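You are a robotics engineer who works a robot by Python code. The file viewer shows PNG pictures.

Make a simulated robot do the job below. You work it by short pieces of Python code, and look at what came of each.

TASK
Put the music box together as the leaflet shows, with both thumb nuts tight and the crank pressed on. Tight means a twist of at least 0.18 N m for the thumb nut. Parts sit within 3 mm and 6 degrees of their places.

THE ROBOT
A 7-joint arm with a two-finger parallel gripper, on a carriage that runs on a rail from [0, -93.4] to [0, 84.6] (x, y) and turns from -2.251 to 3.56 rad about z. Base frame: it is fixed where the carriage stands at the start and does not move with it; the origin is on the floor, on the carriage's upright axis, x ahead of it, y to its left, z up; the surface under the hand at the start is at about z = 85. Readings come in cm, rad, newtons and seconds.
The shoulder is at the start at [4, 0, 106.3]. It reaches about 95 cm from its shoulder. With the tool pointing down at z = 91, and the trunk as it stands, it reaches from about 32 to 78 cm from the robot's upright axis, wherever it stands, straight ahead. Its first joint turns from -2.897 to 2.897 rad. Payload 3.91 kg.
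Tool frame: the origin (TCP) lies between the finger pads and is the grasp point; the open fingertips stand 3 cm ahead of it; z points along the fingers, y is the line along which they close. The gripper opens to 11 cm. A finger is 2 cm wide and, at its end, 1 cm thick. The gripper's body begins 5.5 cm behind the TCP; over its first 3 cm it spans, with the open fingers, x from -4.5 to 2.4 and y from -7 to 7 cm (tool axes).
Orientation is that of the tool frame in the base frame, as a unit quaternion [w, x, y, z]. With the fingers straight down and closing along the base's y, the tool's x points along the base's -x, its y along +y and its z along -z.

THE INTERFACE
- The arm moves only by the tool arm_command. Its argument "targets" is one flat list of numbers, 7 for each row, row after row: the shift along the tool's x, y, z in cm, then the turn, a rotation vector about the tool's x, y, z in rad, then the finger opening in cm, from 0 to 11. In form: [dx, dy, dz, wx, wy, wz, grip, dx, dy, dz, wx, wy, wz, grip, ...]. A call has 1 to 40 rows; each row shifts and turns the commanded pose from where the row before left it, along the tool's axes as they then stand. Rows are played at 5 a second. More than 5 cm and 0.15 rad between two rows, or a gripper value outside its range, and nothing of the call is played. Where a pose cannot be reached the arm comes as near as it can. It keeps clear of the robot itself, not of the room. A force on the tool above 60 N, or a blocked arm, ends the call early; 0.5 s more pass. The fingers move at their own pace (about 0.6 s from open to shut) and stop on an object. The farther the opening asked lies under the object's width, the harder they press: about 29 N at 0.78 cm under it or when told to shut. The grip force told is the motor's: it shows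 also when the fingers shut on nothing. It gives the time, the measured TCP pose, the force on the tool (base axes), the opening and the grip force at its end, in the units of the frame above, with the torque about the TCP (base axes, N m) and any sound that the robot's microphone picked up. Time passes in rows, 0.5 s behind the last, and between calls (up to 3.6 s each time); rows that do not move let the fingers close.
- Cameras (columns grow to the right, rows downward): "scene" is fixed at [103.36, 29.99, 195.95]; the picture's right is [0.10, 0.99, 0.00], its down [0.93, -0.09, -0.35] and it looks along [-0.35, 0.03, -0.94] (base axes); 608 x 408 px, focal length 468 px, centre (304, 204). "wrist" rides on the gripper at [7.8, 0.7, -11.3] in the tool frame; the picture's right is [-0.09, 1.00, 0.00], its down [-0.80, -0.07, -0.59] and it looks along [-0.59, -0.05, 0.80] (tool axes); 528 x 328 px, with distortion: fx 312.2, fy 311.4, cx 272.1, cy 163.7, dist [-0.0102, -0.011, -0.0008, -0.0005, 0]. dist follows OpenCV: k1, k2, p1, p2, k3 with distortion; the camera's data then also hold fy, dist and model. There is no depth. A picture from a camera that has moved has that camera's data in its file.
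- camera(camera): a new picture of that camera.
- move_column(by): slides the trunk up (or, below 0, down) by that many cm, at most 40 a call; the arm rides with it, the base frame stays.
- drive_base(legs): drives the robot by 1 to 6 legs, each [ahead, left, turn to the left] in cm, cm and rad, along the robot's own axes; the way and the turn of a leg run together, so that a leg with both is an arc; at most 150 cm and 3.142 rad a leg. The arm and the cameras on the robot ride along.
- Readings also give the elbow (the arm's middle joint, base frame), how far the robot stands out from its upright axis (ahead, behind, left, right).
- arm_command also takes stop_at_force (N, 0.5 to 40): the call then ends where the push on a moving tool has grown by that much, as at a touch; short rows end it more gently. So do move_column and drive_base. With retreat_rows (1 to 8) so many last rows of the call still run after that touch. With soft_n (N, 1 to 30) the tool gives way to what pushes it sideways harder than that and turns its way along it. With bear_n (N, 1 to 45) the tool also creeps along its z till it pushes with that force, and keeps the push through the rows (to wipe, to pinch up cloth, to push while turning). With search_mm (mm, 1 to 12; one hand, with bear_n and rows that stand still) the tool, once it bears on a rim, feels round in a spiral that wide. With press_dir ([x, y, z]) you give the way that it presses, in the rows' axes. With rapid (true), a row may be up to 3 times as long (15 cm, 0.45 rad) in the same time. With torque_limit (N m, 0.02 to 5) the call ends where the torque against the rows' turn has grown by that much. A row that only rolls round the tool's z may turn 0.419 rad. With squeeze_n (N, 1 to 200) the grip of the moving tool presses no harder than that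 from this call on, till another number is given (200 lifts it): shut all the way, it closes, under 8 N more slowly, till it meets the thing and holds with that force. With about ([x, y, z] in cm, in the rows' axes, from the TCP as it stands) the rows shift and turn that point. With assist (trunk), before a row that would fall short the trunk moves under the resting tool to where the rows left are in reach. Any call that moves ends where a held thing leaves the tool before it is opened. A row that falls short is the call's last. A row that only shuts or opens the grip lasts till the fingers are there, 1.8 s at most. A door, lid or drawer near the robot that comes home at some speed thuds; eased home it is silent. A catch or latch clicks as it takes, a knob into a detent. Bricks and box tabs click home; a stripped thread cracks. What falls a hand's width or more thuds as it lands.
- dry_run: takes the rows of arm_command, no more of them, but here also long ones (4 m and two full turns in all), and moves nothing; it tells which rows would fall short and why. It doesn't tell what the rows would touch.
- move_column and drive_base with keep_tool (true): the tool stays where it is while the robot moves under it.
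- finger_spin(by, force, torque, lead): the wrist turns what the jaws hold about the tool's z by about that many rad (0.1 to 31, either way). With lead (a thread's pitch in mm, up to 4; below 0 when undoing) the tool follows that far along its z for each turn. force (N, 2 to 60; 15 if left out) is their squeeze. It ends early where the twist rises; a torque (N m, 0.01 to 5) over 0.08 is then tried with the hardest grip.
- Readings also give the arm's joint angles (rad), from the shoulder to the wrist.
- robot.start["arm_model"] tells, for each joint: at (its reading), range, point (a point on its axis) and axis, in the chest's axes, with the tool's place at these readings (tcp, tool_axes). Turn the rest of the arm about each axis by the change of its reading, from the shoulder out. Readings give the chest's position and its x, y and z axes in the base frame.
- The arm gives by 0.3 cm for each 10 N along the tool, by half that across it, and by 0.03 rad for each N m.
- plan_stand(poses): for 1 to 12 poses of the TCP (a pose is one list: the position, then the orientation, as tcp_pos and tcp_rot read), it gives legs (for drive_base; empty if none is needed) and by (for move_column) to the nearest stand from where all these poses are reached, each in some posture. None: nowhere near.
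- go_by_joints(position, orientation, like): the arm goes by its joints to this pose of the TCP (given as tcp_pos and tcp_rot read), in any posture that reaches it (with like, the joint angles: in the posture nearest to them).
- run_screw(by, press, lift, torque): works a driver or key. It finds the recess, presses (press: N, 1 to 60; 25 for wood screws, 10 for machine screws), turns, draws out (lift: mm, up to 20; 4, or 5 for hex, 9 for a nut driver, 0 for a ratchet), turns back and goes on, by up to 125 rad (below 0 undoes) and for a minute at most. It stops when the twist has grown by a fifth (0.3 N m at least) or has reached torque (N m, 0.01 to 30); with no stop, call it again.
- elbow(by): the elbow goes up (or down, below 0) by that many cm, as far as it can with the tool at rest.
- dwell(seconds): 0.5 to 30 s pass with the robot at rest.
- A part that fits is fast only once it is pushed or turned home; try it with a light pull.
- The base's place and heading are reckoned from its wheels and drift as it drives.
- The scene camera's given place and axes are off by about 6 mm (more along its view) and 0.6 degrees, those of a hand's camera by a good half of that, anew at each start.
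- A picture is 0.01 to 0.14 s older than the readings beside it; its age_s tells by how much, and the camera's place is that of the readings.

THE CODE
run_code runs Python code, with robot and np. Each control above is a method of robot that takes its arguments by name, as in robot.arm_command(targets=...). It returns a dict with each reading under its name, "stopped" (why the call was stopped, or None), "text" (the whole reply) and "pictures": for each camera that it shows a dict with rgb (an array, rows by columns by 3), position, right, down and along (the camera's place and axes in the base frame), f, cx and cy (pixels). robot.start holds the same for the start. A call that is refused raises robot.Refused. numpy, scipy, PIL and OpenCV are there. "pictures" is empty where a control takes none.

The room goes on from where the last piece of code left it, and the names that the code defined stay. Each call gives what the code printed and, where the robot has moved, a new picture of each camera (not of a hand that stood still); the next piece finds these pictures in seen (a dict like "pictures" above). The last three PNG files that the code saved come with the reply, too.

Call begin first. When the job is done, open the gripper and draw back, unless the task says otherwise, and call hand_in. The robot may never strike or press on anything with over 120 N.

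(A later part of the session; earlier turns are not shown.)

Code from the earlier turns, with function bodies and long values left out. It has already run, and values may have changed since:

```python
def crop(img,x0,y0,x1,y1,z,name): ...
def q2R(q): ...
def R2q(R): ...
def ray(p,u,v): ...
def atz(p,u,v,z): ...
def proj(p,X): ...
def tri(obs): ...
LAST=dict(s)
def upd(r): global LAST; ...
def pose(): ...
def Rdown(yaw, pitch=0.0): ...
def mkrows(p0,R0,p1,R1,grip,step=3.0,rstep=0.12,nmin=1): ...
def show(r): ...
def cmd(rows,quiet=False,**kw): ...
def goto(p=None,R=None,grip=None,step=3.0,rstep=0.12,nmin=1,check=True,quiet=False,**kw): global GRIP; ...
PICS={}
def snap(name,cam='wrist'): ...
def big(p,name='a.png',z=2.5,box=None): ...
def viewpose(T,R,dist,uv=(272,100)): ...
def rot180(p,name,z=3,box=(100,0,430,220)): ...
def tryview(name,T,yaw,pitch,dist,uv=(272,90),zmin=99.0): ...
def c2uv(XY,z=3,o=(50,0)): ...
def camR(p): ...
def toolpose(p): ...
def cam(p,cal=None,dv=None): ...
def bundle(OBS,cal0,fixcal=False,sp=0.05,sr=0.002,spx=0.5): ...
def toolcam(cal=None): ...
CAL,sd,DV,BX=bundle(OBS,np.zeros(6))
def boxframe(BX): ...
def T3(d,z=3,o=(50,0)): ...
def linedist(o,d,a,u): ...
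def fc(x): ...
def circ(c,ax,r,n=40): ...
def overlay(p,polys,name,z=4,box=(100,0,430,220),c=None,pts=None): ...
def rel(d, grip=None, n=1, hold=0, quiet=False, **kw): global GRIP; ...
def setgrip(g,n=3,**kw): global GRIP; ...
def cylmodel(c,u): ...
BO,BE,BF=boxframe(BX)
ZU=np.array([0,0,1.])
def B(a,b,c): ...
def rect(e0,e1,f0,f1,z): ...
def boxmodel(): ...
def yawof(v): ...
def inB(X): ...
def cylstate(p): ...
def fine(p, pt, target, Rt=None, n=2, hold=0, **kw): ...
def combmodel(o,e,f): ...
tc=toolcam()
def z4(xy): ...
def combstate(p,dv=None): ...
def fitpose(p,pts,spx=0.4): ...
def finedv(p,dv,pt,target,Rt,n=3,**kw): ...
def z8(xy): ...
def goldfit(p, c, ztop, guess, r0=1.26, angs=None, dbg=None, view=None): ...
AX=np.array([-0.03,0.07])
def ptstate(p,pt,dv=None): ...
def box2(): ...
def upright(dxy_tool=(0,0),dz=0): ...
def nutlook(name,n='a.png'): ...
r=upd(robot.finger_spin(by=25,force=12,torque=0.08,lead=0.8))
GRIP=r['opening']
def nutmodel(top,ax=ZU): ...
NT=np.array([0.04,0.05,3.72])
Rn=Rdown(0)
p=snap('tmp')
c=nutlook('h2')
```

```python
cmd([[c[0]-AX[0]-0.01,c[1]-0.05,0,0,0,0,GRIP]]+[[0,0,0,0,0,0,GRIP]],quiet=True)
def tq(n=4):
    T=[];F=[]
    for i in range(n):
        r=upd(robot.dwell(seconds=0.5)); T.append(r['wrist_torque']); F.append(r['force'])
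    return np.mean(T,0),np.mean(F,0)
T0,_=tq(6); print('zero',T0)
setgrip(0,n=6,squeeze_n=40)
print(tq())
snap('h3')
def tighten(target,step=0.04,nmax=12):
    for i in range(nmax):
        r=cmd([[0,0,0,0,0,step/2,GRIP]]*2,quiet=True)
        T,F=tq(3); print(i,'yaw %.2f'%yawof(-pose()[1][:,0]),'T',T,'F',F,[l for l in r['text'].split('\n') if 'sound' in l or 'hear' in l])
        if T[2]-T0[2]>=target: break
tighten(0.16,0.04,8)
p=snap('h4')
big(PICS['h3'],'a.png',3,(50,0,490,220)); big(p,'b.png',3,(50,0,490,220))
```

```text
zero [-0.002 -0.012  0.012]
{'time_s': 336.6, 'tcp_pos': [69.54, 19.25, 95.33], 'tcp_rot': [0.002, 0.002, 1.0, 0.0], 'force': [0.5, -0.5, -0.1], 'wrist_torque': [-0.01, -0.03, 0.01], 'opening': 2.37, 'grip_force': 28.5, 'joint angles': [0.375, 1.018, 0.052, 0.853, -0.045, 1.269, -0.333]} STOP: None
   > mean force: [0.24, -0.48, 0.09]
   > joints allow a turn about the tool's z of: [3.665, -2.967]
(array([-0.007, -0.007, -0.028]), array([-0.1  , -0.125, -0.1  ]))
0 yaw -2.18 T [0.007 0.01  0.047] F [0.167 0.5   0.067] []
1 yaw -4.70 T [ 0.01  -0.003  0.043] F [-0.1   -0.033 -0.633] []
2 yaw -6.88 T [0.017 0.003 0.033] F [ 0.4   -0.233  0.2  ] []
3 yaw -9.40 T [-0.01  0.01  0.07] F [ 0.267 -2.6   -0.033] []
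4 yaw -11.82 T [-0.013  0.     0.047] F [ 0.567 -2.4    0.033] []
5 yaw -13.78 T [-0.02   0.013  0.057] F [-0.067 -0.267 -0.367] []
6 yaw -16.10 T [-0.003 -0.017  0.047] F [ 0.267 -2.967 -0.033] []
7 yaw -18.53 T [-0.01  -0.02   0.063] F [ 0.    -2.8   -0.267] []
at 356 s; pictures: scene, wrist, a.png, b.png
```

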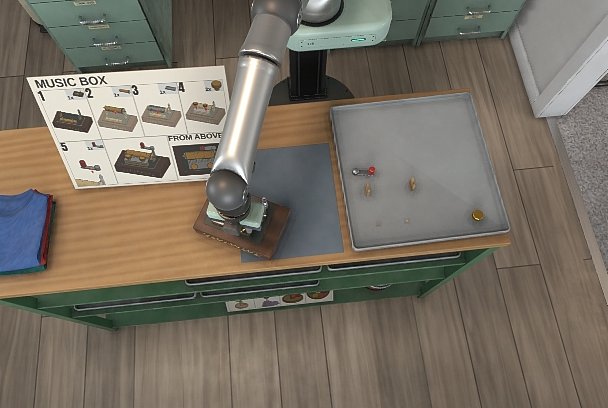

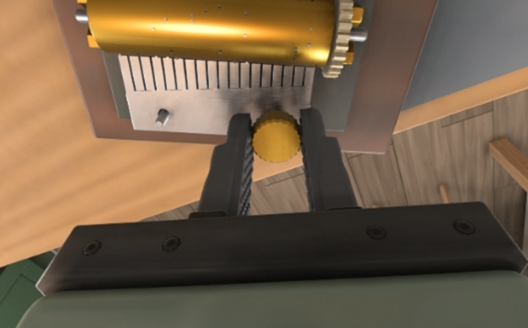

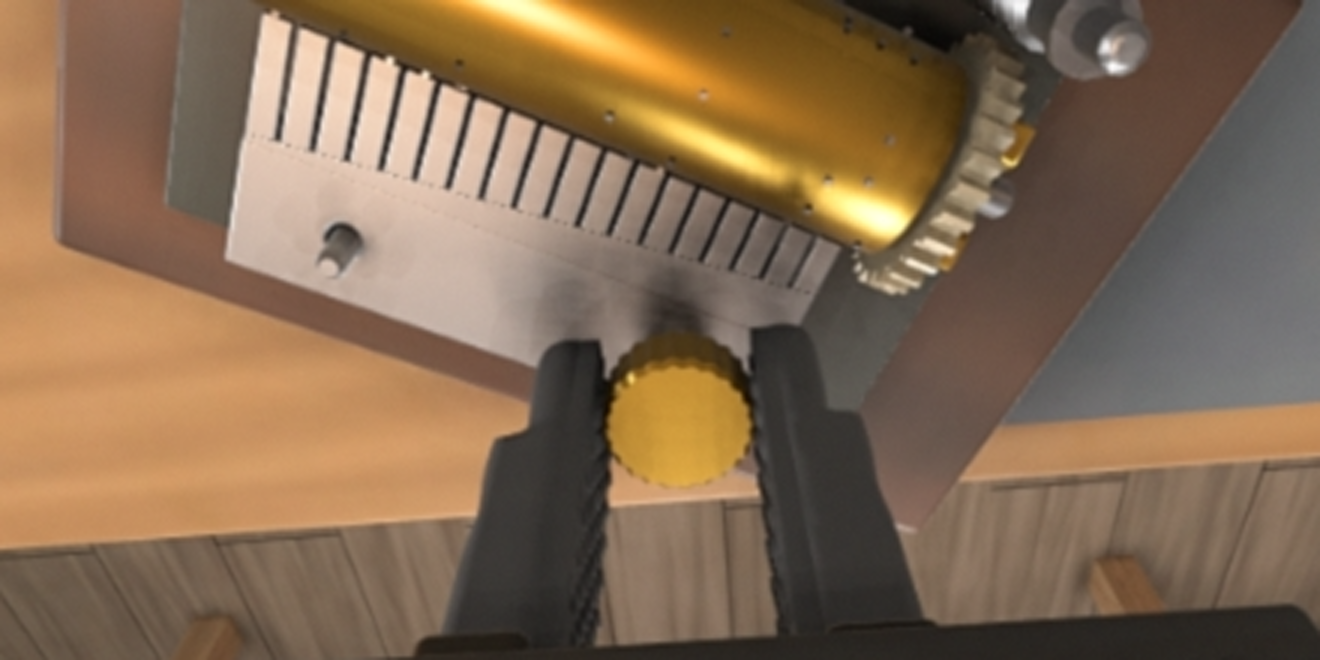

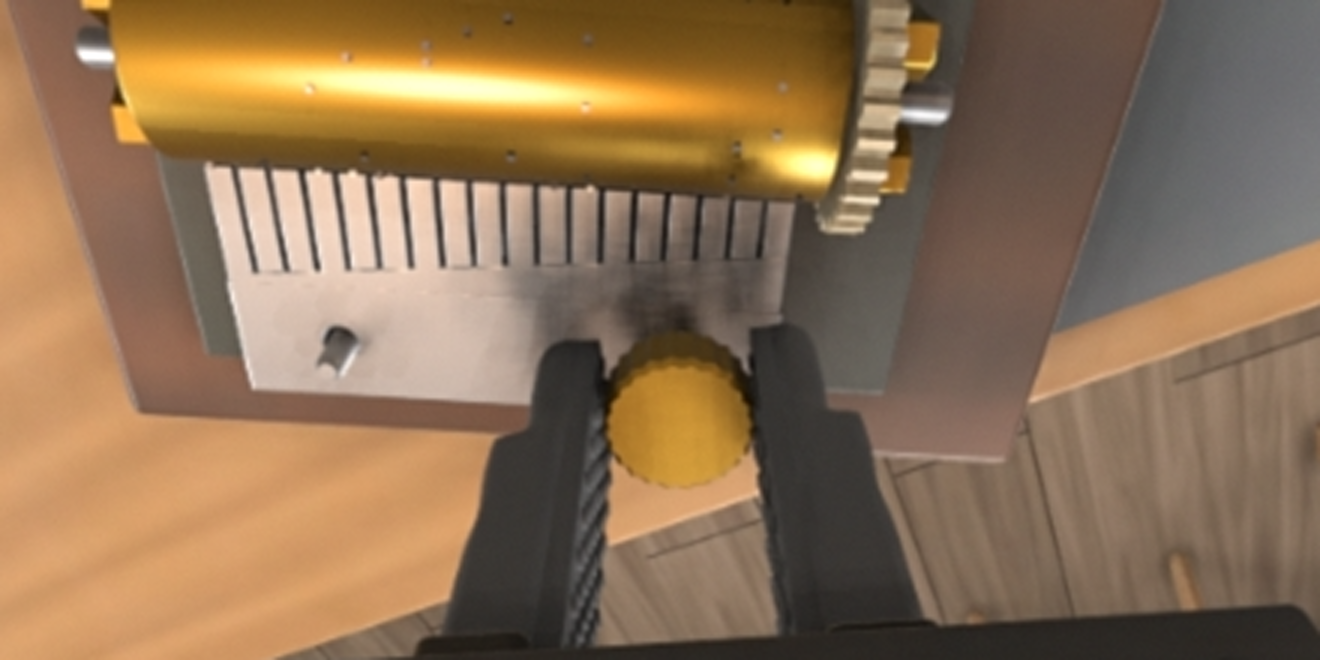

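```python
def tighten(target,step=0.04,nmax=12,lim=0.3):
    for i in range(nmax):
        n=max(2,int(np.ceil(step/0.04)))
        r=cmd([[0,0,0.0127*step/n,0,0,step/n,GRIP]]*n,quiet=True,torque_limit=lim)
        t1=r['wrist_torque'][2]
        T,F=tq(3); print(i,'yaw %.2f'%yawof(-pose()[1][:,0]),t1,'T',T,'F',F,[l for l in r['text'].split('\n') if 'sound' in l or 'hear' in l])
        if T[2]>=target or r['stopped']: break
tighten(0.17,0.15,10,0.22)
p=snap('h5'); overlay(p,box2(),'a.png',3,(50,0,490,220))
```

```text
0 yaw -27.18 0.12 T [0.007 0.007 0.08 ] F [ 0.1   -3.3   -0.333] []
1 yaw -35.38 0.15 T [ 0.01  -0.017  0.06 ] F [ 0.033 -3.467  0.1  ] []
2 yaw -44.16 0.17 T [0.003 0.013 0.077] F [-0.1   -2.833 -0.133] []
3 yaw -52.62 0.08 T [-0.007  0.047  0.063] F [ 0.067 -2.4   -0.3  ] []
4 yaw -61.59 0.2 T [0.003 0.023 0.073] F [ 0.133 -2.767 -0.1  ] []
5 yaw -69.79 0.12 T [-0.03   0.027  0.063] F [-0.767 -3.1    0.367] []
6 yaw -78.55 0.16 T [-0.013 -0.013  0.1  ] F [-4.133 -4.033  1.2  ] []
7 yaw -87.16 0.22 T [-0.06  -0.027  0.073] F [-4.5   -0.967  0.267] []
8 yaw -95.59 0.26 T [-0.033 -0.057  0.06 ] F [-4.333 -0.667  0.833] []
9 yaw -104.38 0.21 T [-0.033 -0.027  0.083] F [-3.6   -1.233  1.433] []
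at 387 s; pictures: scene, wrist, a.png
```

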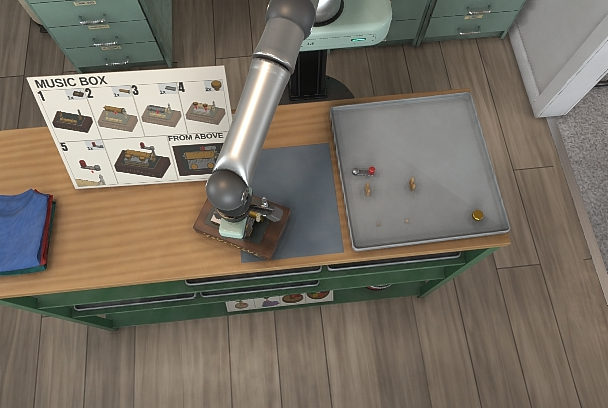

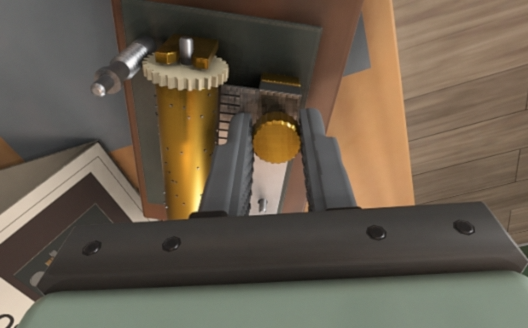

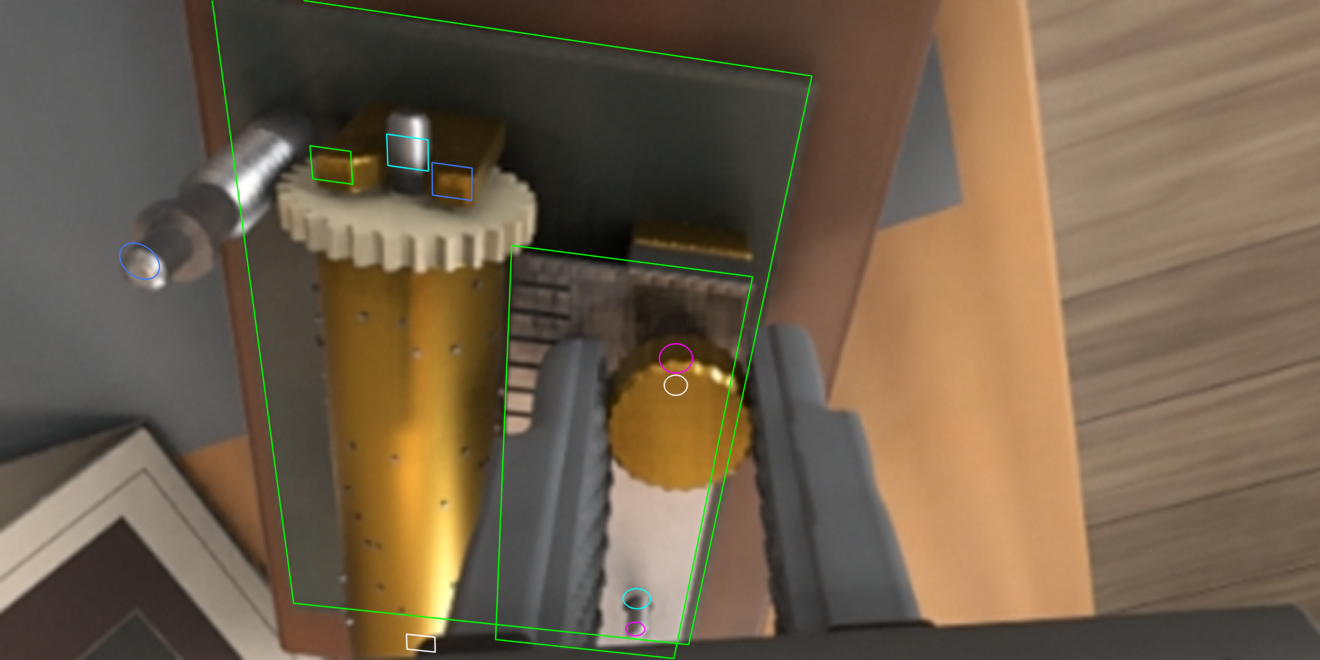

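```python
setgrip(3.8,n=3,quiet=True)
cmd([[0,0,0,0,0,-0.3,GRIP]]*5,quiet=True)
upright(); c=nutlook('h6')
cmd([[c[0]-AX[0],c[1]-0.05,0,0,0,0,GRIP]]+[[0,0,0,0,0,0,GRIP]],quiet=True)
setgrip(0,n=6,squeeze_n=200)
snap('h7'); y0=yawof(-pose()[1][:,0])
r=cmd([[0,0,0,0,0,0.025,GRIP]]*16,torque_limit=0.22)
print('turned deg',y0-yawof(-pose()[1][:,0]))
snap('h8')
big(PICS['h7'],'a.png',10,(225,90,325,180)); big(PICS['h8'],'b.png',10,(225,90,325,180))
```

```text
pt [3.173 0.065 1.104]  by tcp_pos: [3.189 0.018 1.139] toolz [ 0.003 -0.002 -1.   ]
(array([ 0.009, -0.057,  1.7  ]), np.float64(1.2551452572801536), 36, np.float64(0.01302669957134426))
{'time_s': 391.8, 'tcp_pos': [69.47, 19.31, 95.39], 'tcp_rot': [-0.003, 0.162, 0.987, -0.001], 'force': [1.3, 1.1, 0.2], 'wrist_torque': [0.02, -0.01, 0.02], 'opening': 2.39, 'grip_force': 28.7, 'joint angles': [0.347, 1.021, -0.012, 0.845, 0.007, 1.281, -0.033]} STOP: None
   > mean force: [0.64, 0.4, 0.1]
   > joints allow a turn about the tool's z of: [3.316, -3.142]
{'time_s': 392.7, 'tcp_pos': [69.47, 19.31, 95.39], 'tcp_rot': [-0.002, 0.169, 0.986, -0.002], 'force': [0.6, 0.2, 0.0], 'wrist_torque': [0.02, -0.01, -0.08], 'opening': 2.38, 'grip_force': 29.2, 'joint angles': [0.346, 1.023, -0.016, 0.843, 0.01, 1.281, -0.017]} STOP: stopped in row 3: the torque grew by the amount asked; the commanded pose is now the measured one
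   > joints allow a turn about the tool's z of: [3.316, -3.316]
   > stopped in row 3: the torque grew by the amount asked; the commanded pose is now the measured one
turned deg 0.8097697413375222
at 393 s; pictures: scene, wrist, a.png, b.png
```

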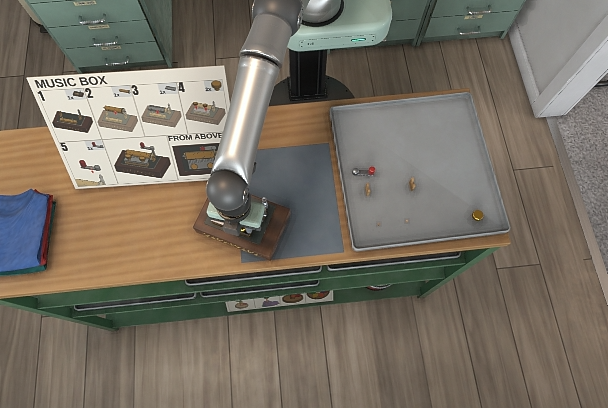

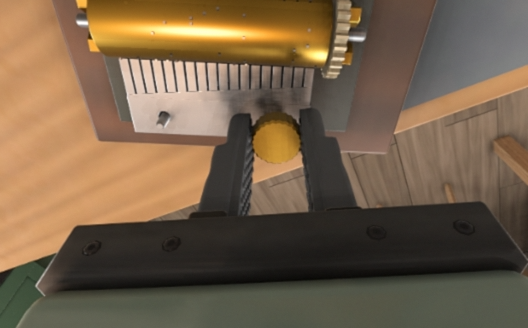

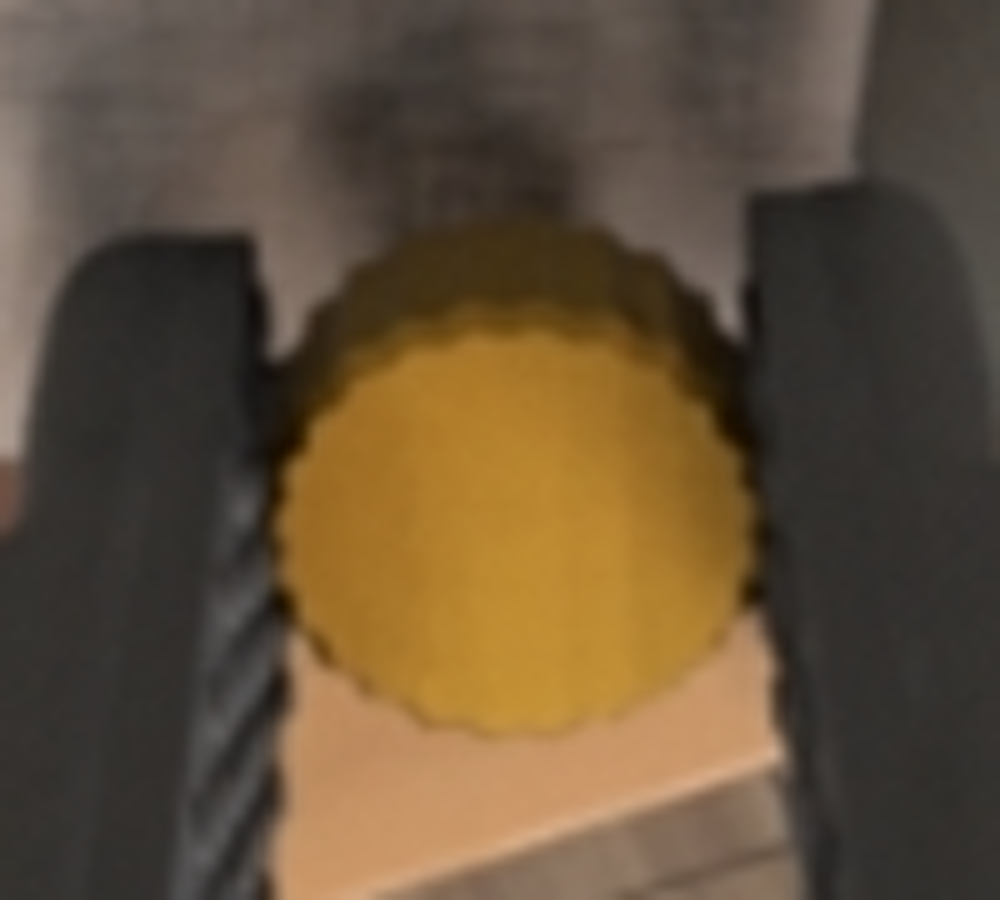

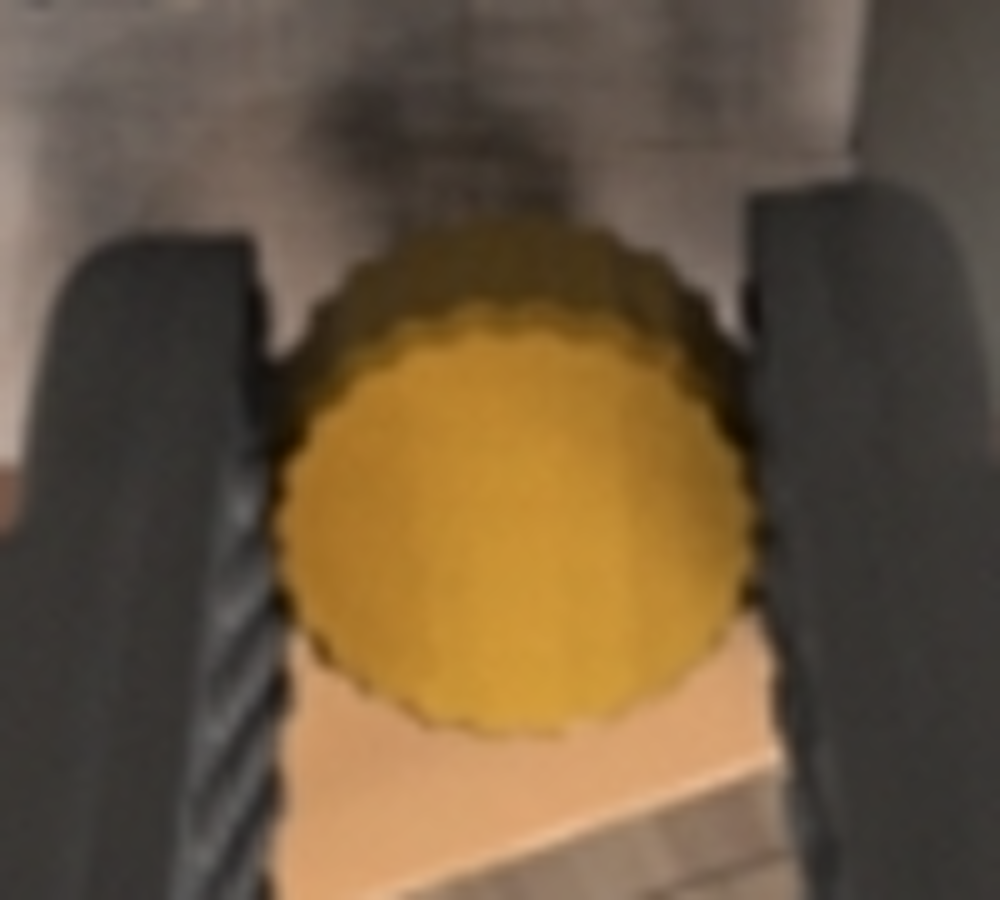

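```python
def pullup(lim,rows=20):
    setgrip(3.4,n=3,quiet=True)
    r=setgrip(0,n=7,quiet=True); T,F=tq(4); print('before',T,F)
    y0=yawof(-pose()[1][:,0])
    r=cmd([[0,0,0,0,0,0.02,GRIP]]*rows,torque_limit=lim)
    print('turned deg',y0-yawof(-pose()[1][:,0])); return r
r=pullup(0.25)
```

```text
before [0.028 0.003 0.015] [-0.375 -0.15   0.   ]
{'time_s': 403.2, 'tcp_pos': [69.42, 19.36, 95.39], 'tcp_rot': [-0.003, 0.303, 0.953, 0.0], 'force': [-0.4, 0.8, 0.8], 'wrist_torque': [0.01, 0.02, -0.09], 'opening': 2.36, 'grip_force': 29.5, 'joint angles': [0.328, 1.023, -0.065, 0.841, 0.058, 1.283, 0.237]} STOP: stopped in row 16: the torque grew by the amount asked; the commanded pose is now the measured one
   > joints allow a turn about the tool's z of: [2.967, -3.491]
   > stopped in row 16: the torque grew by the amount asked; the commanded pose is now the measured one
turned deg 15.82336567407361
at 403 s; pictures: scene, wrist
```

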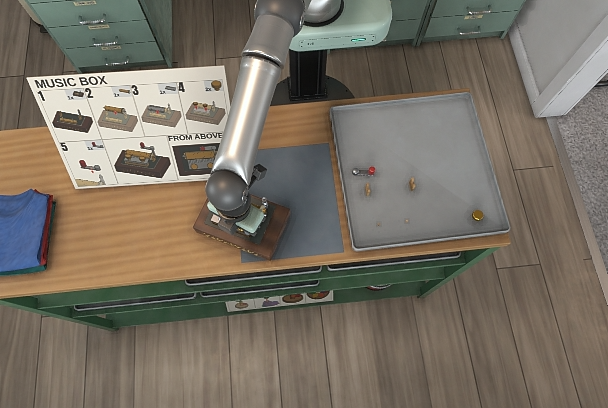

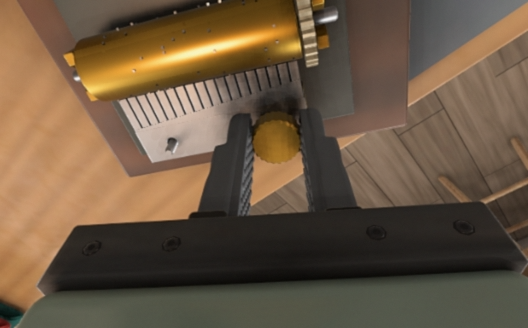

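```python
setgrip(4.0,n=3,quiet=True)
rel([0,0,9],n=5,quiet=True)
goto([62,40,104],Rdown(20),grip=6,quiet=True)
r=upd(robot.drive_base(legs=[[0,20,0]])); print(r['text'])
N2=np.array([70.586,76.0,87.55])
goto([N2[0],N2[1],98],Rdown(60),quiet=True)
goto([N2[0],N2[1],92.5],Rdown(60),step=2)
p=snap('n2a'); f_=goldfit(p,cam(p),87.55,N2); print(f_)
overlay(p,nutmodel(f_[0]),'a.png',8,(200,40,350,150))
```

```text
time_s: 409.7
tcp_pos: [62.08, 60.05, 103.98]
tcp_rot: [0.001, -0.174, 0.985, 0.0]
force: [0.0, 0.4, 0.5]
wrist_torque: [0.01, 0.01, 0.01]
opening: 5.98
grip_force: 0.0
joint angles: [0.155, 0.578, 0.143, 1.424, -0.084, 1.145, -0.349]
elbow: [27.71, 60.16, 135.62]
trunk travel left (down, up): [-50.6, 8.4]
robot x, y, heading: [0.06, 63.68, -0.001]
stands out: [66.8, 20.9, 42.2, 177.8]
chest position: [0.01, 63.53, 106.13]
chest axes: [[1.0, -0.0015, 0.0], [0.0015, 1.0, -0.0001], [0.0, 0.0001, 1.0]]
{'time_s': 412.5, 'tcp_pos': [70.57, 76.11, 92.53], 'tcp_rot': [-0.001, -0.5, 0.866, -0.002], 'force': [0.2, 0.1, 0.3], 'wrist_torque': [0.01, 0.02, 0.03], 'opening': 5.98, 'grip_force': 0.1, 'joint angles': [-0.063, 0.984, 0.269, 1.028, -0.248, 1.159, -0.733]} STOP: None
   > joints allow a turn about the tool's z of: [4.189, -2.443]
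(array([70.49, 76.05, 87.55]), np.float64(1.228523269433989), 41, np.float64(0.011475103531957513))
at 412 s; pictures: scene, wrist, a.png
```

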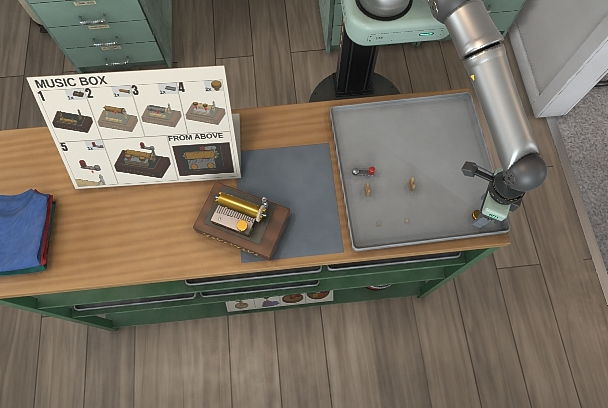

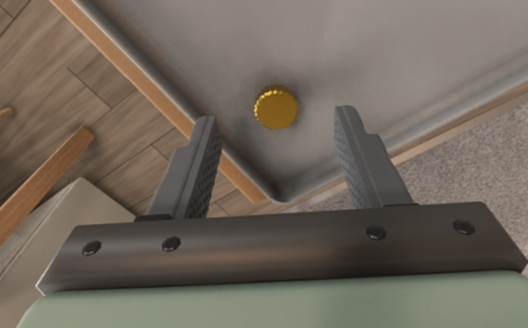

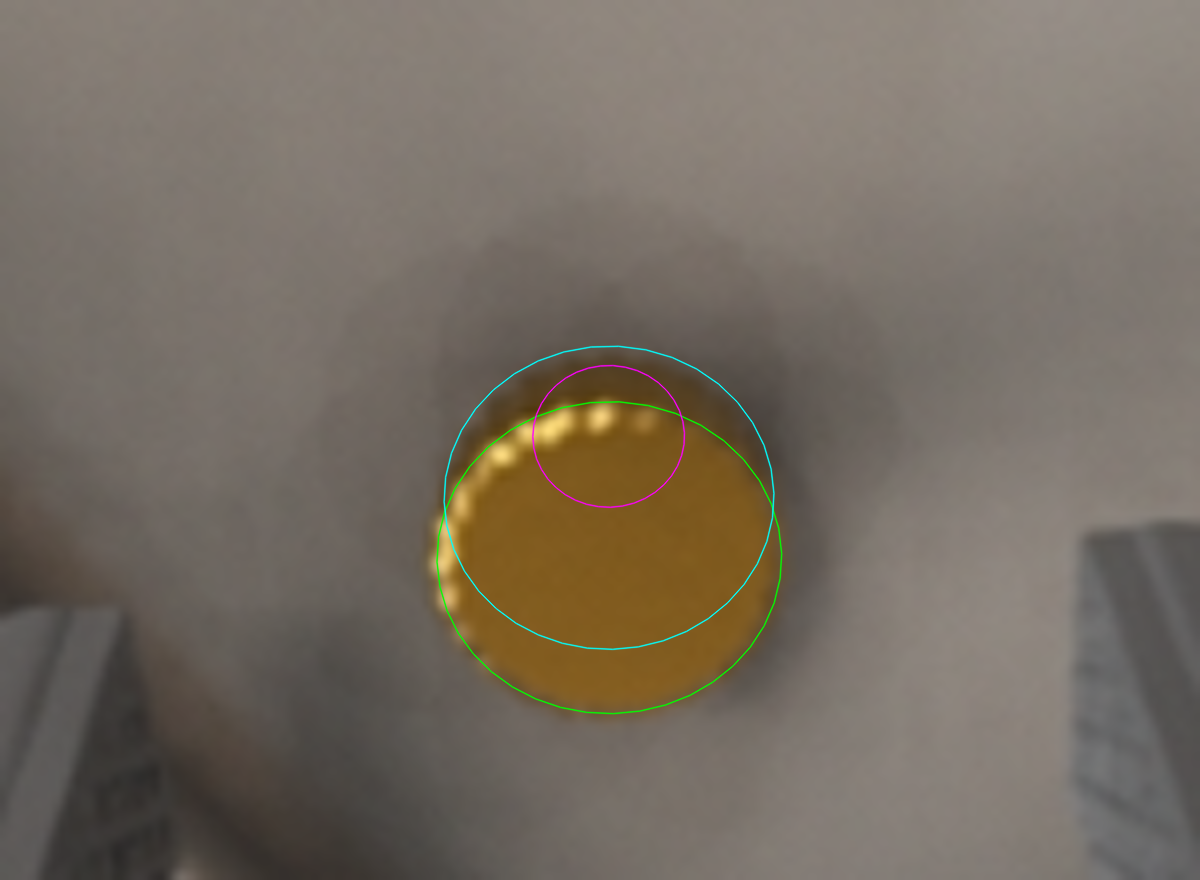

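```python
setgrip(3.8,n=3,quiet=True)
fine(p,np.array([0.04,0.05,1.52]),f_[0],Rdown(60),n=6,stop_at_force=3)
c=nutlook('n2b')
```

```text
{'time_s': 415.8, 'tcp_pos': [70.7, 75.88, 89.17], 'tcp_rot': [-0.001, -0.5, 0.866, -0.002], 'force': [0.0, -0.6, 0.3], 'wrist_torque': [0.01, 0.02, 0.02], 'opening': 3.76, 'grip_force': 0.1, 'joint angles': [-0.063, 1.023, 0.26, 1.049, -0.255, 1.098, -0.731]} STOP: None
   > joints allow a turn about the tool's z of: [4.189, -2.618]
pt [ 53.782 -24.851  -4.926]  by tcp_pos: [ 53.886 -24.894  -4.991] toolz [ 0.002 -0.006 -1.   ]
(array([-0.226,  0.146,  1.7  ]), np.float64(1.2153154367798238), 36, np.float64(0.007644652634763866))
at 416 s; pictures: scene, wrist, a.png
```

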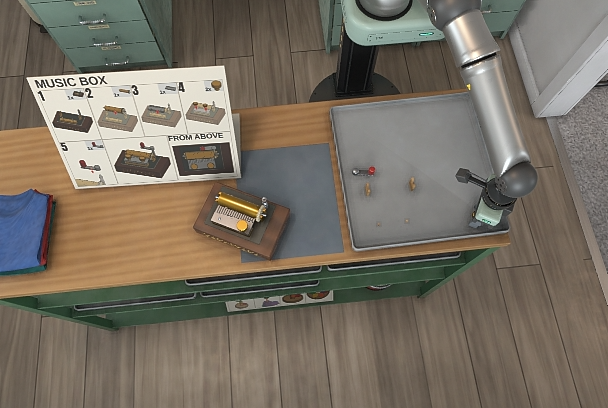

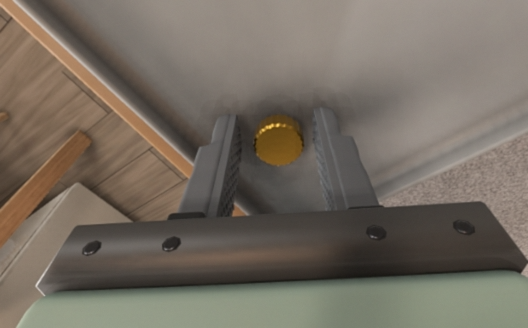

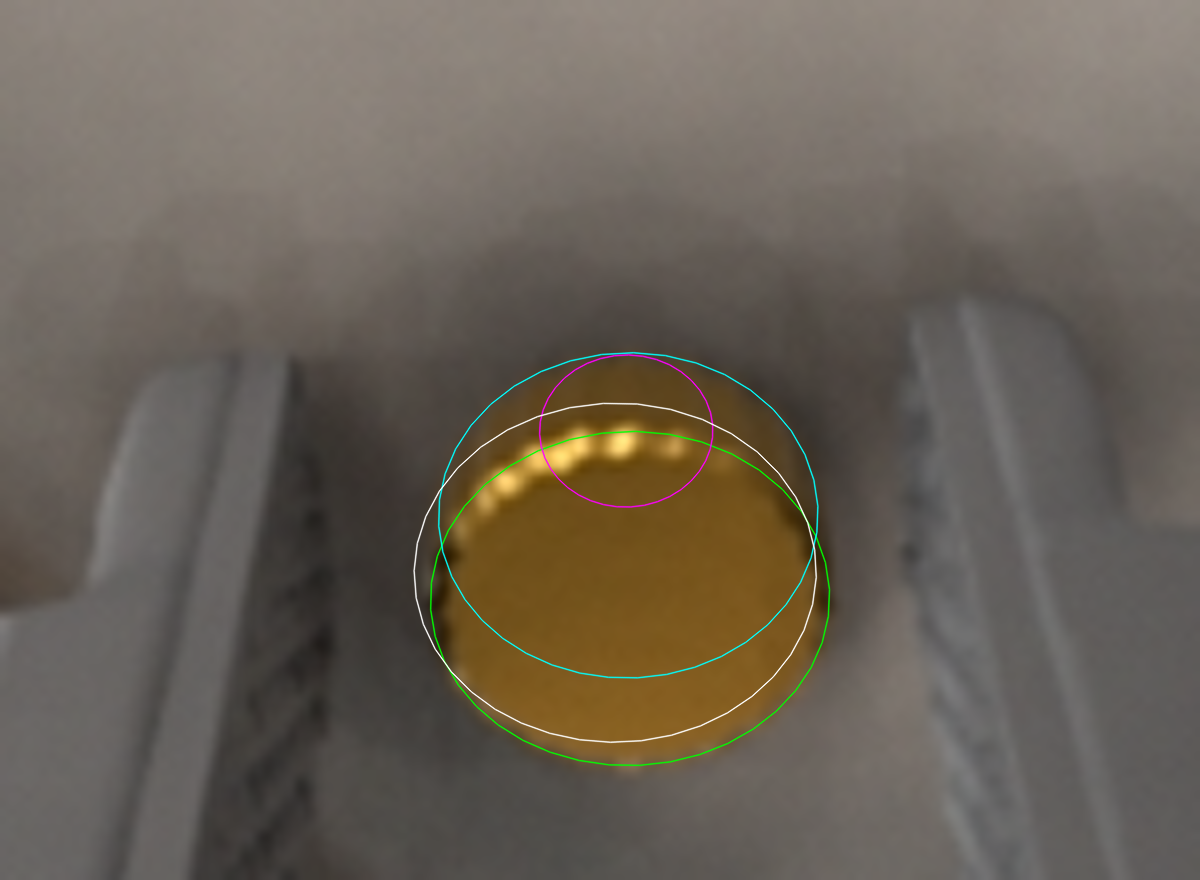

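```python
cmd([[c[0]-AX[0],c[1]-0.05,0,0,0,0,GRIP]]+[[0,0,0,0,0,0,GRIP]],quiet=True)
c1=nutlook('n2c')
cmd([[0,0,0,0,0,-np.pi/2/10,GRIP]]*5,quiet=True); c2=nutlook('n2d')
cmd([[0,0,0,0,0,np.pi/2/10,GRIP]]*15,quiet=True); c3=nutlook('n2e')
cmd([[0,0,0,0,0,-np.pi/2/10,GRIP]]*10,quiet=True); c4=nutlook('n2f')
```

```text
pt [ 54.029 -24.996  -5.027]  by tcp_pos: [ 54.08  -25.107  -5.001] toolz [ 0.    -0.005 -1.   ]
(array([0.014, 0.05 , 1.7  ]), np.float64(1.2316462369391878), 36, np.float64(0.010143534542540038))
pt [ 54.074 -25.085  -4.886]  by tcp_pos: [ 54.059 -25.062  -4.971] toolz [-0.001 -0.002 -1.   ]
(array([0.045, 0.036, 1.7  ]), np.float64(1.2323272455647531), 36, np.float64(0.008695709621440987))
pt [ 54.053 -25.083  -5.032]  by tcp_pos: [ 54.185 -25.097  -5.001] toolz [ 0.    -0.001 -1.   ]
(array([0.056, 0.037, 1.7  ]), np.float64(1.2250362023904933), 36, np.float64(0.007065474068062901))
pt [ 54.068 -25.02   -4.865]  by tcp_pos: [ 54.037 -25.097  -4.951] toolz [ 0.     0.001 -1.   ]
(array([0.103, 0.054, 1.7  ]), np.float64(1.2191562430029985), 36, np.float64(0.006015088422918717))
at 424 s; pictures: scene, wrist, a.png
```

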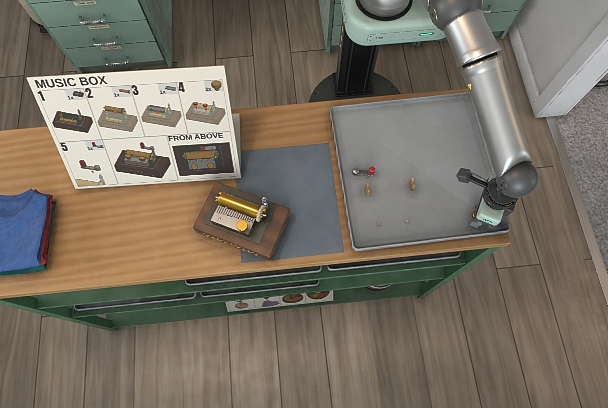

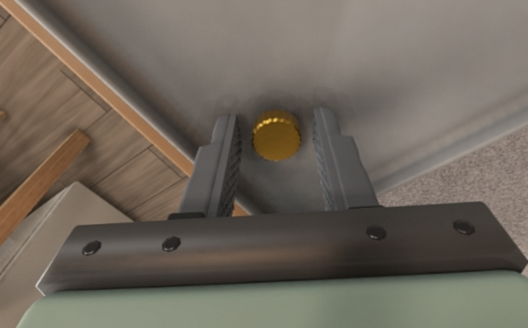

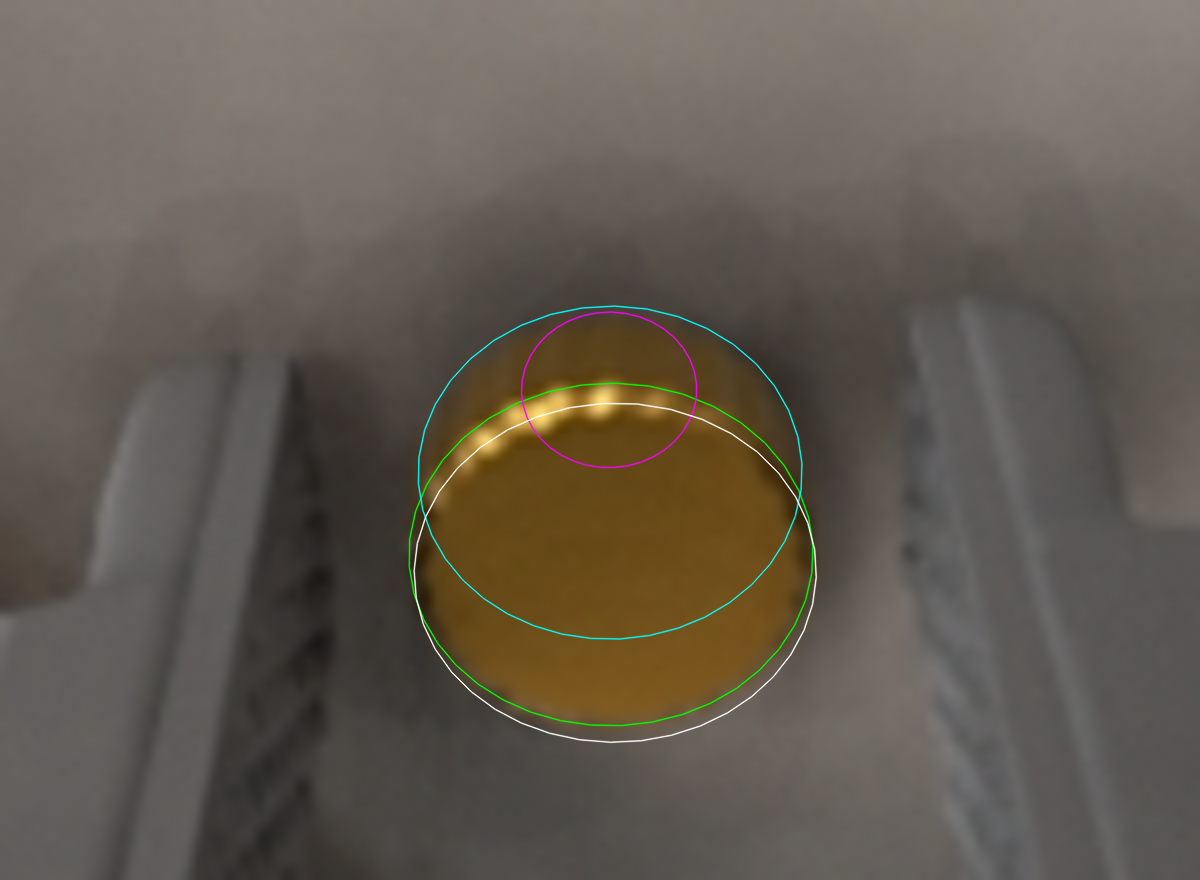

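```python
cmd([[0.04,0,0,0,0,0,GRIP]]+[[0,0,0,0,0,0,GRIP]],quiet=True)
setgrip(0,n=7,squeeze_n=15)
rel([0,0,1.5],n=3,quiet=True)
rel([0,0,8],n=4,hold=2)
p=snap('n2g'); f_=goldfit(p,tc,1.7,[0,0],angs=np.arange(-50,51,4)); print(f_)
overlay(p,nutmodel(f_[0],[0,0,-1]),'b.png',8,(200,70,350,180),c=tc)
goto([62,60,104],Rdown(55),quiet=True)
r=upd(robot.drive_base(legs=[[0,-25,0]])); print(r['text'])
NT=np.array([0.05,0.05,3.85])
Rn=Rdown(yawof(BE))
T=B(-2.99,0,5.5)-Rn@NT
goto(T+[0,0,3],Rn,quiet=True)
goto(T,Rn,step=1)
p=snap('i1'); ptstate(p,NT); overlay(p,box2(),'a.png'); big(p,'c.png',4,(100,0,430,220))
```

```text
{'time_s': 426.4, 'tcp_pos': [70.57, 76.15, 89.2], 'tcp_rot': [0.001, -0.5, 0.866, 0.0], 'force': [0.8, -0.5, 0.0], 'wrist_torque': [-0.01, -0.01, 0.01], 'opening': 2.42, 'grip_force': 14.1, 'joint angles': [-0.07, 1.023, 0.25, 1.045, -0.237, 1.098, -0.738]} STOP: None
   > mean force: [0.13, 0.03, 0.04]
   > joints allow a turn about the tool's z of: [4.189, -2.618]
{'time_s': 428.6, 'tcp_pos': [70.46, 76.04, 98.75], 'tcp_rot': [0.001, -0.5, 0.866, 0.0], 'force': [-0.6, 0.2, -0.9], 'wrist_torque': [0.01, -0.02, 0.03], 'opening': 2.42, 'grip_force': 14.4, 'joint angles': [-0.068, 0.916, 0.264, 0.976, -0.216, 1.271, -0.754]} STOP: None
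   > mean force: [-0.09, 0.0, 0.02]
   > joints allow a turn about the tool's z of: [4.189, -2.443]
(array([0.106, 0.064, 1.7  ]), np.float64(1.222418037356003), 26, np.float64(0.011976654730760072))
time_s: 432.5
tcp_pos: [61.88, 34.91, 104.07]
tcp_rot: [-0.001, -0.461, 0.887, 0.001]
force: [-0.4, -0.4, -0.8]
wrist_torque: [-0.01, 0.0, 0.02]
opening: 2.42
grip_force: 14.1
joint angles: [0.223, 0.588, 0.25, 1.422, -0.152, 1.154, -0.911]
elbow: [27.88, 33.64, 135.52]
trunk travel left (down, up): [-50.6, 8.4]
robot x, y, heading: [-0.03, 38.04, 0.002]
stands out: [68.0, 20.9, 67.4, 152.6]
chest position: [-0.05, 38.15, 106.13]
chest axes: [[1.0, -0.0004, 0.0], [0.0004, 1.0, 0.0001], [0.0, -0.0001, 1.0]]
{'time_s': 436.5, 'tcp_pos': [66.53, 14.13, 99.77], 'tcp_rot': [0.0, -0.522, 0.853, 0.0], 'force': [-0.4, 0.0, -1.2], 'wrist_torque': [-0.01, -0.01, -0.01], 'opening': 2.42, 'grip_force': 13.9, 'joint angles': [0.473, 0.885, 0.229, 1.004, -0.185, 1.271, -1.37]} STOP: None
   > joints allow a turn about the tool's z of: [4.712, -1.745]
pt [-2.914 -0.131  5.531]  by tcp_pos: [-2.893 -0.275  5.479] toolz [ 0.002 -0.002 -1.   ]
at 436 s; pictures: scene, wrist, b.png, a.png, c.png
```

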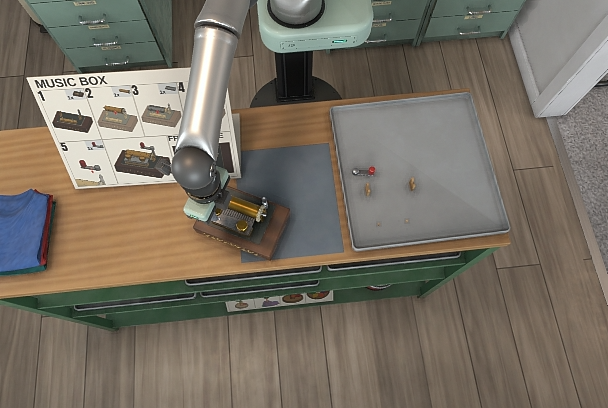

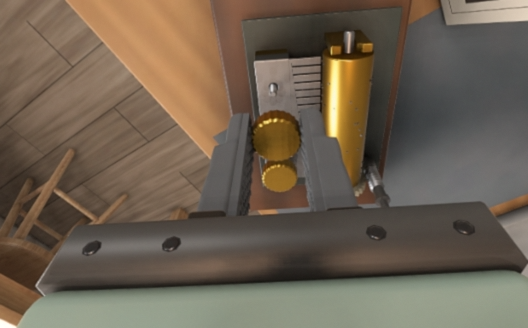

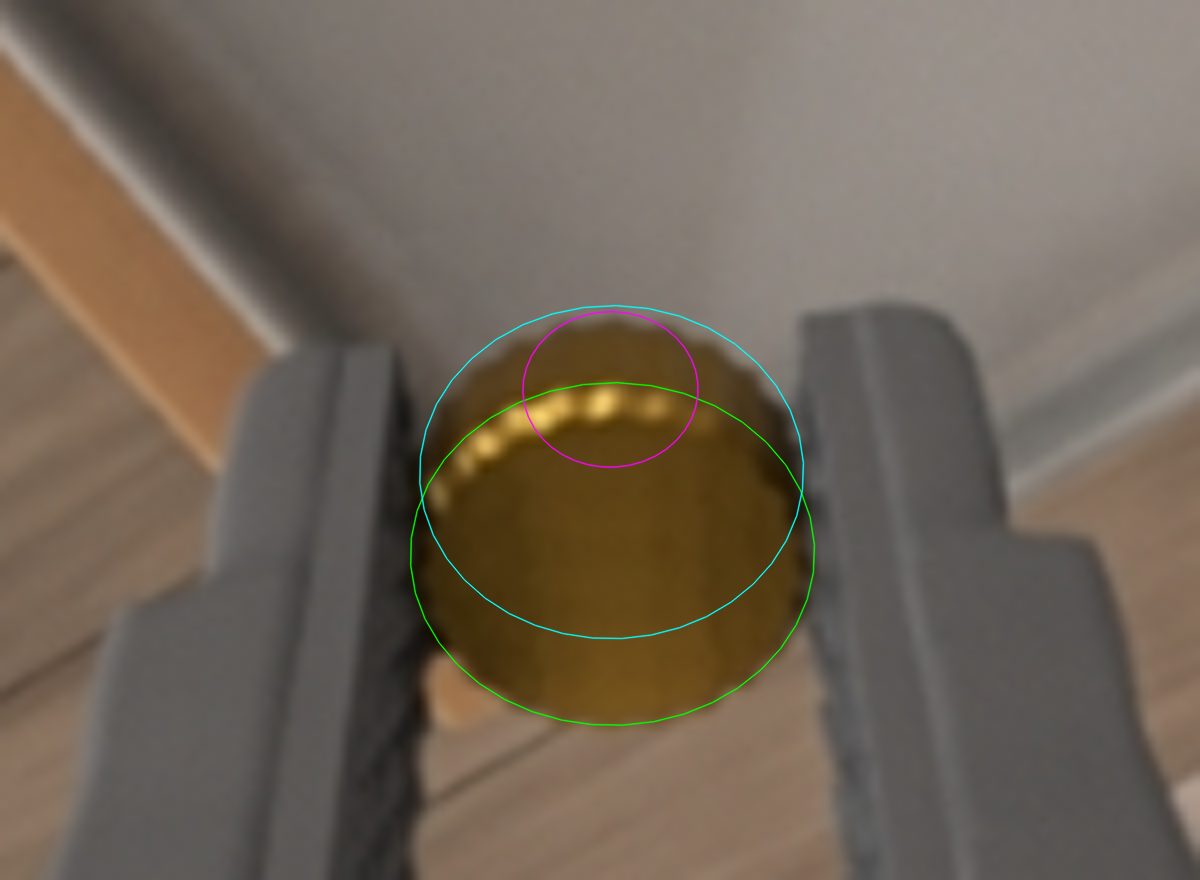

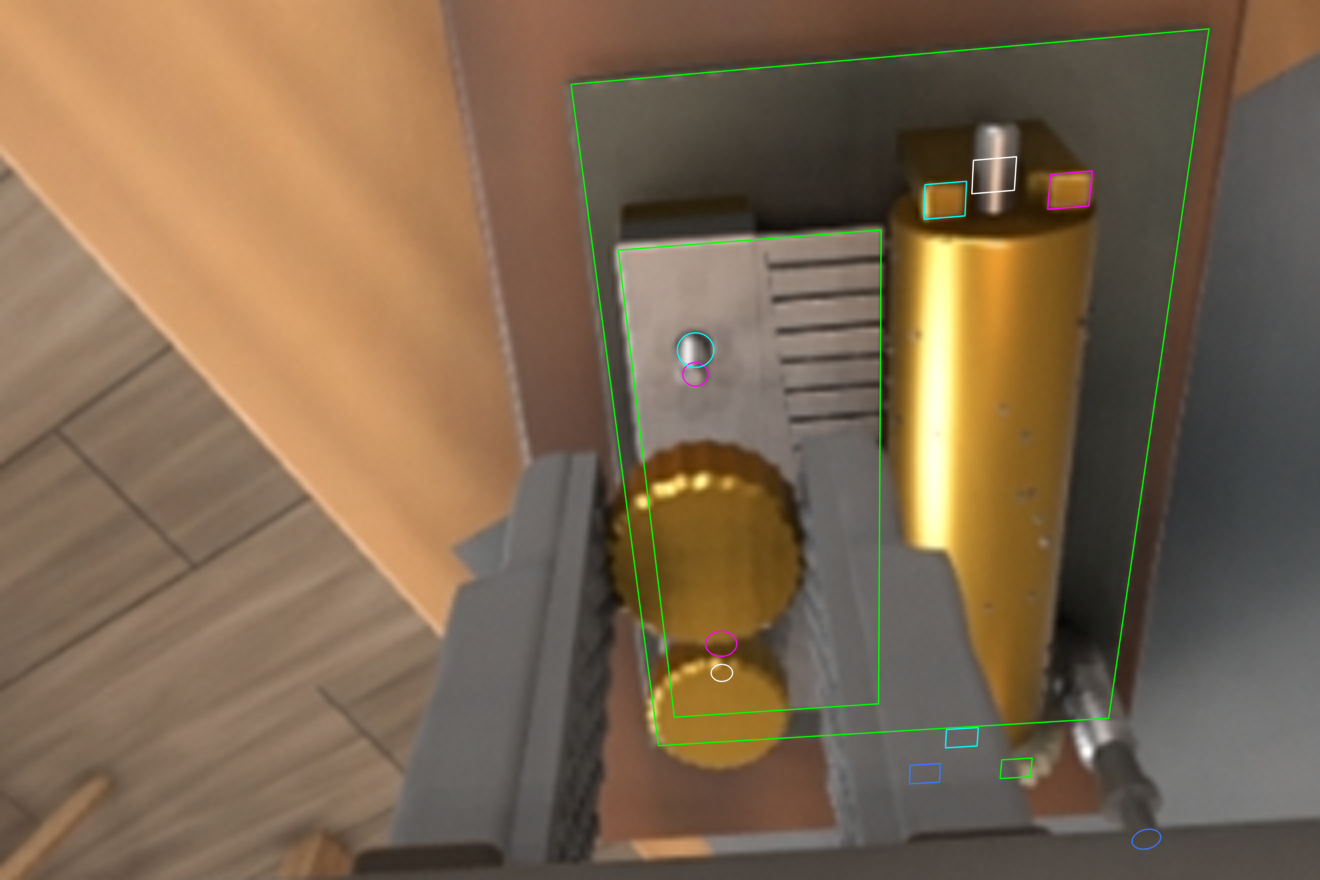

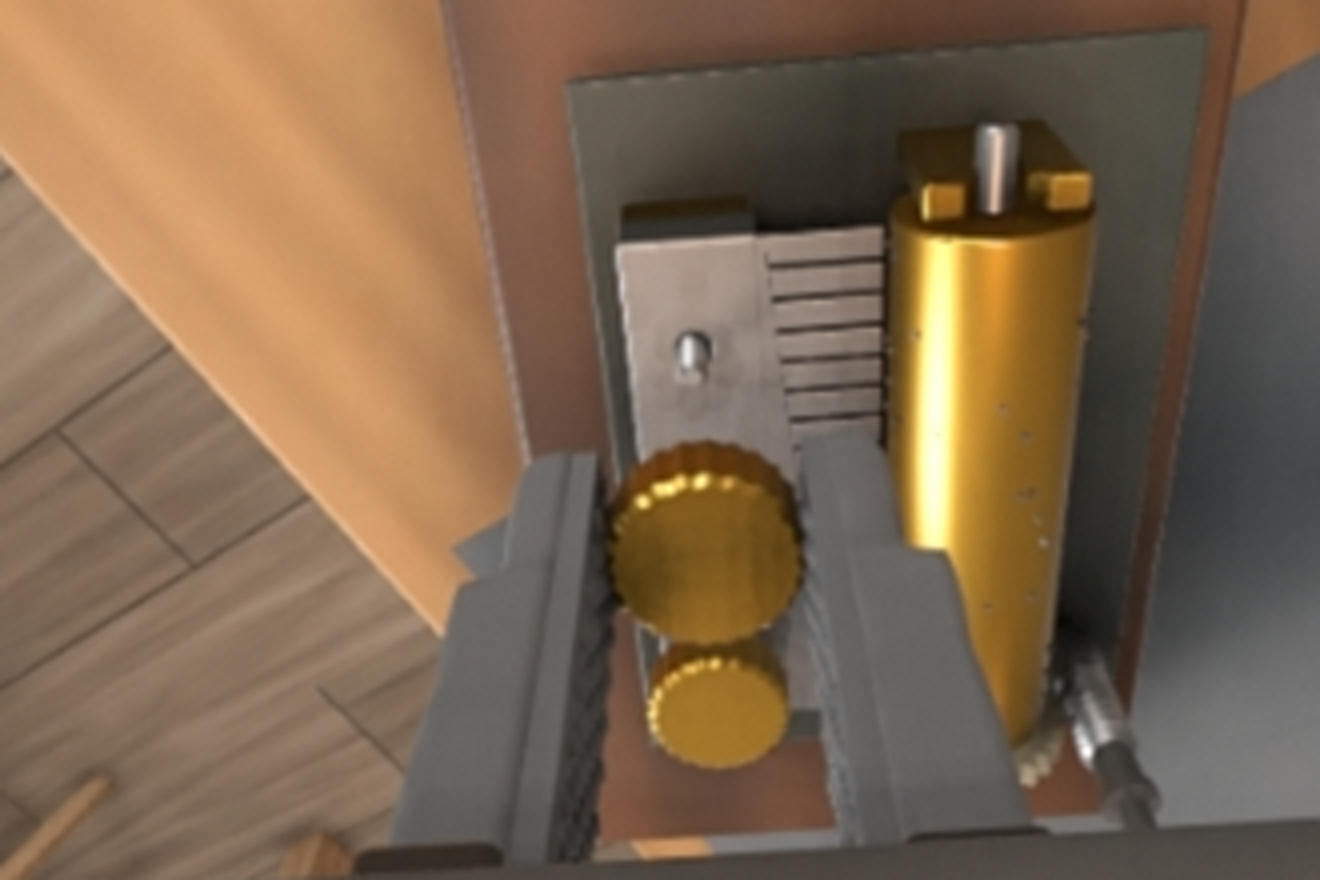

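```python
dv=fitpose(p,[(BX['SL'],z4((693,373))),(BX['PLF'],z4((569,84))),(BX['PLN'],z4((1208,30))),(BX['LF'],z4((943,201))),(BX['LN'],z4((1069,190)))]); ptstate(p,NT,dv)
NT=np.array([0.07,0.06,3.85])
finedv(p,dv,NT,B(-2.99,0,3.6),Rn,n=4,stop_at_force=3); print(LAST['elbow'])
p=snap('i2'); ptstate(p,NT); overlay(p,box2(),'a.png',6,(220,10,430,170))
big(p,'b.png',6,(220,10,430,170))
```

```text
dv [-0.023  0.016 -0.019 -0.    -0.     0.001] res [[0.1, 0.5], [0.2, -0.1], [-0.2, -0.2], [0.2, -0.3], [-0.2, 0.1]]
pt [-2.91  -0.157  5.512]  by tcp_pos: [-2.893 -0.275  5.479] toolz [ 0.002 -0.002 -1.   ]
{'time_s': 437.6, 'tcp_pos': [66.56, 14.07, 97.81], 'tcp_rot': [0.0, -0.522, 0.853, 0.0], 'force': [0.4, 0.3, -1.0], 'wrist_torque': [-0.03, -0.01, 0.02], 'opening': 2.42, 'grip_force': 14.3, 'joint angles': [0.475, 0.902, 0.225, 1.026, -0.188, 1.23, -1.368]} STOP: None
   > joints allow a turn about the tool's z of: [4.887, -1.92]
[32.81, 24.3, 126.82]
pt [-3.021 -0.181  3.587]  by tcp_pos: [-2.952 -0.23   3.519] toolz [-0.002 -0.    -1.   ]
at 438 s; pictures: scene, wrist, a.png, b.png
```

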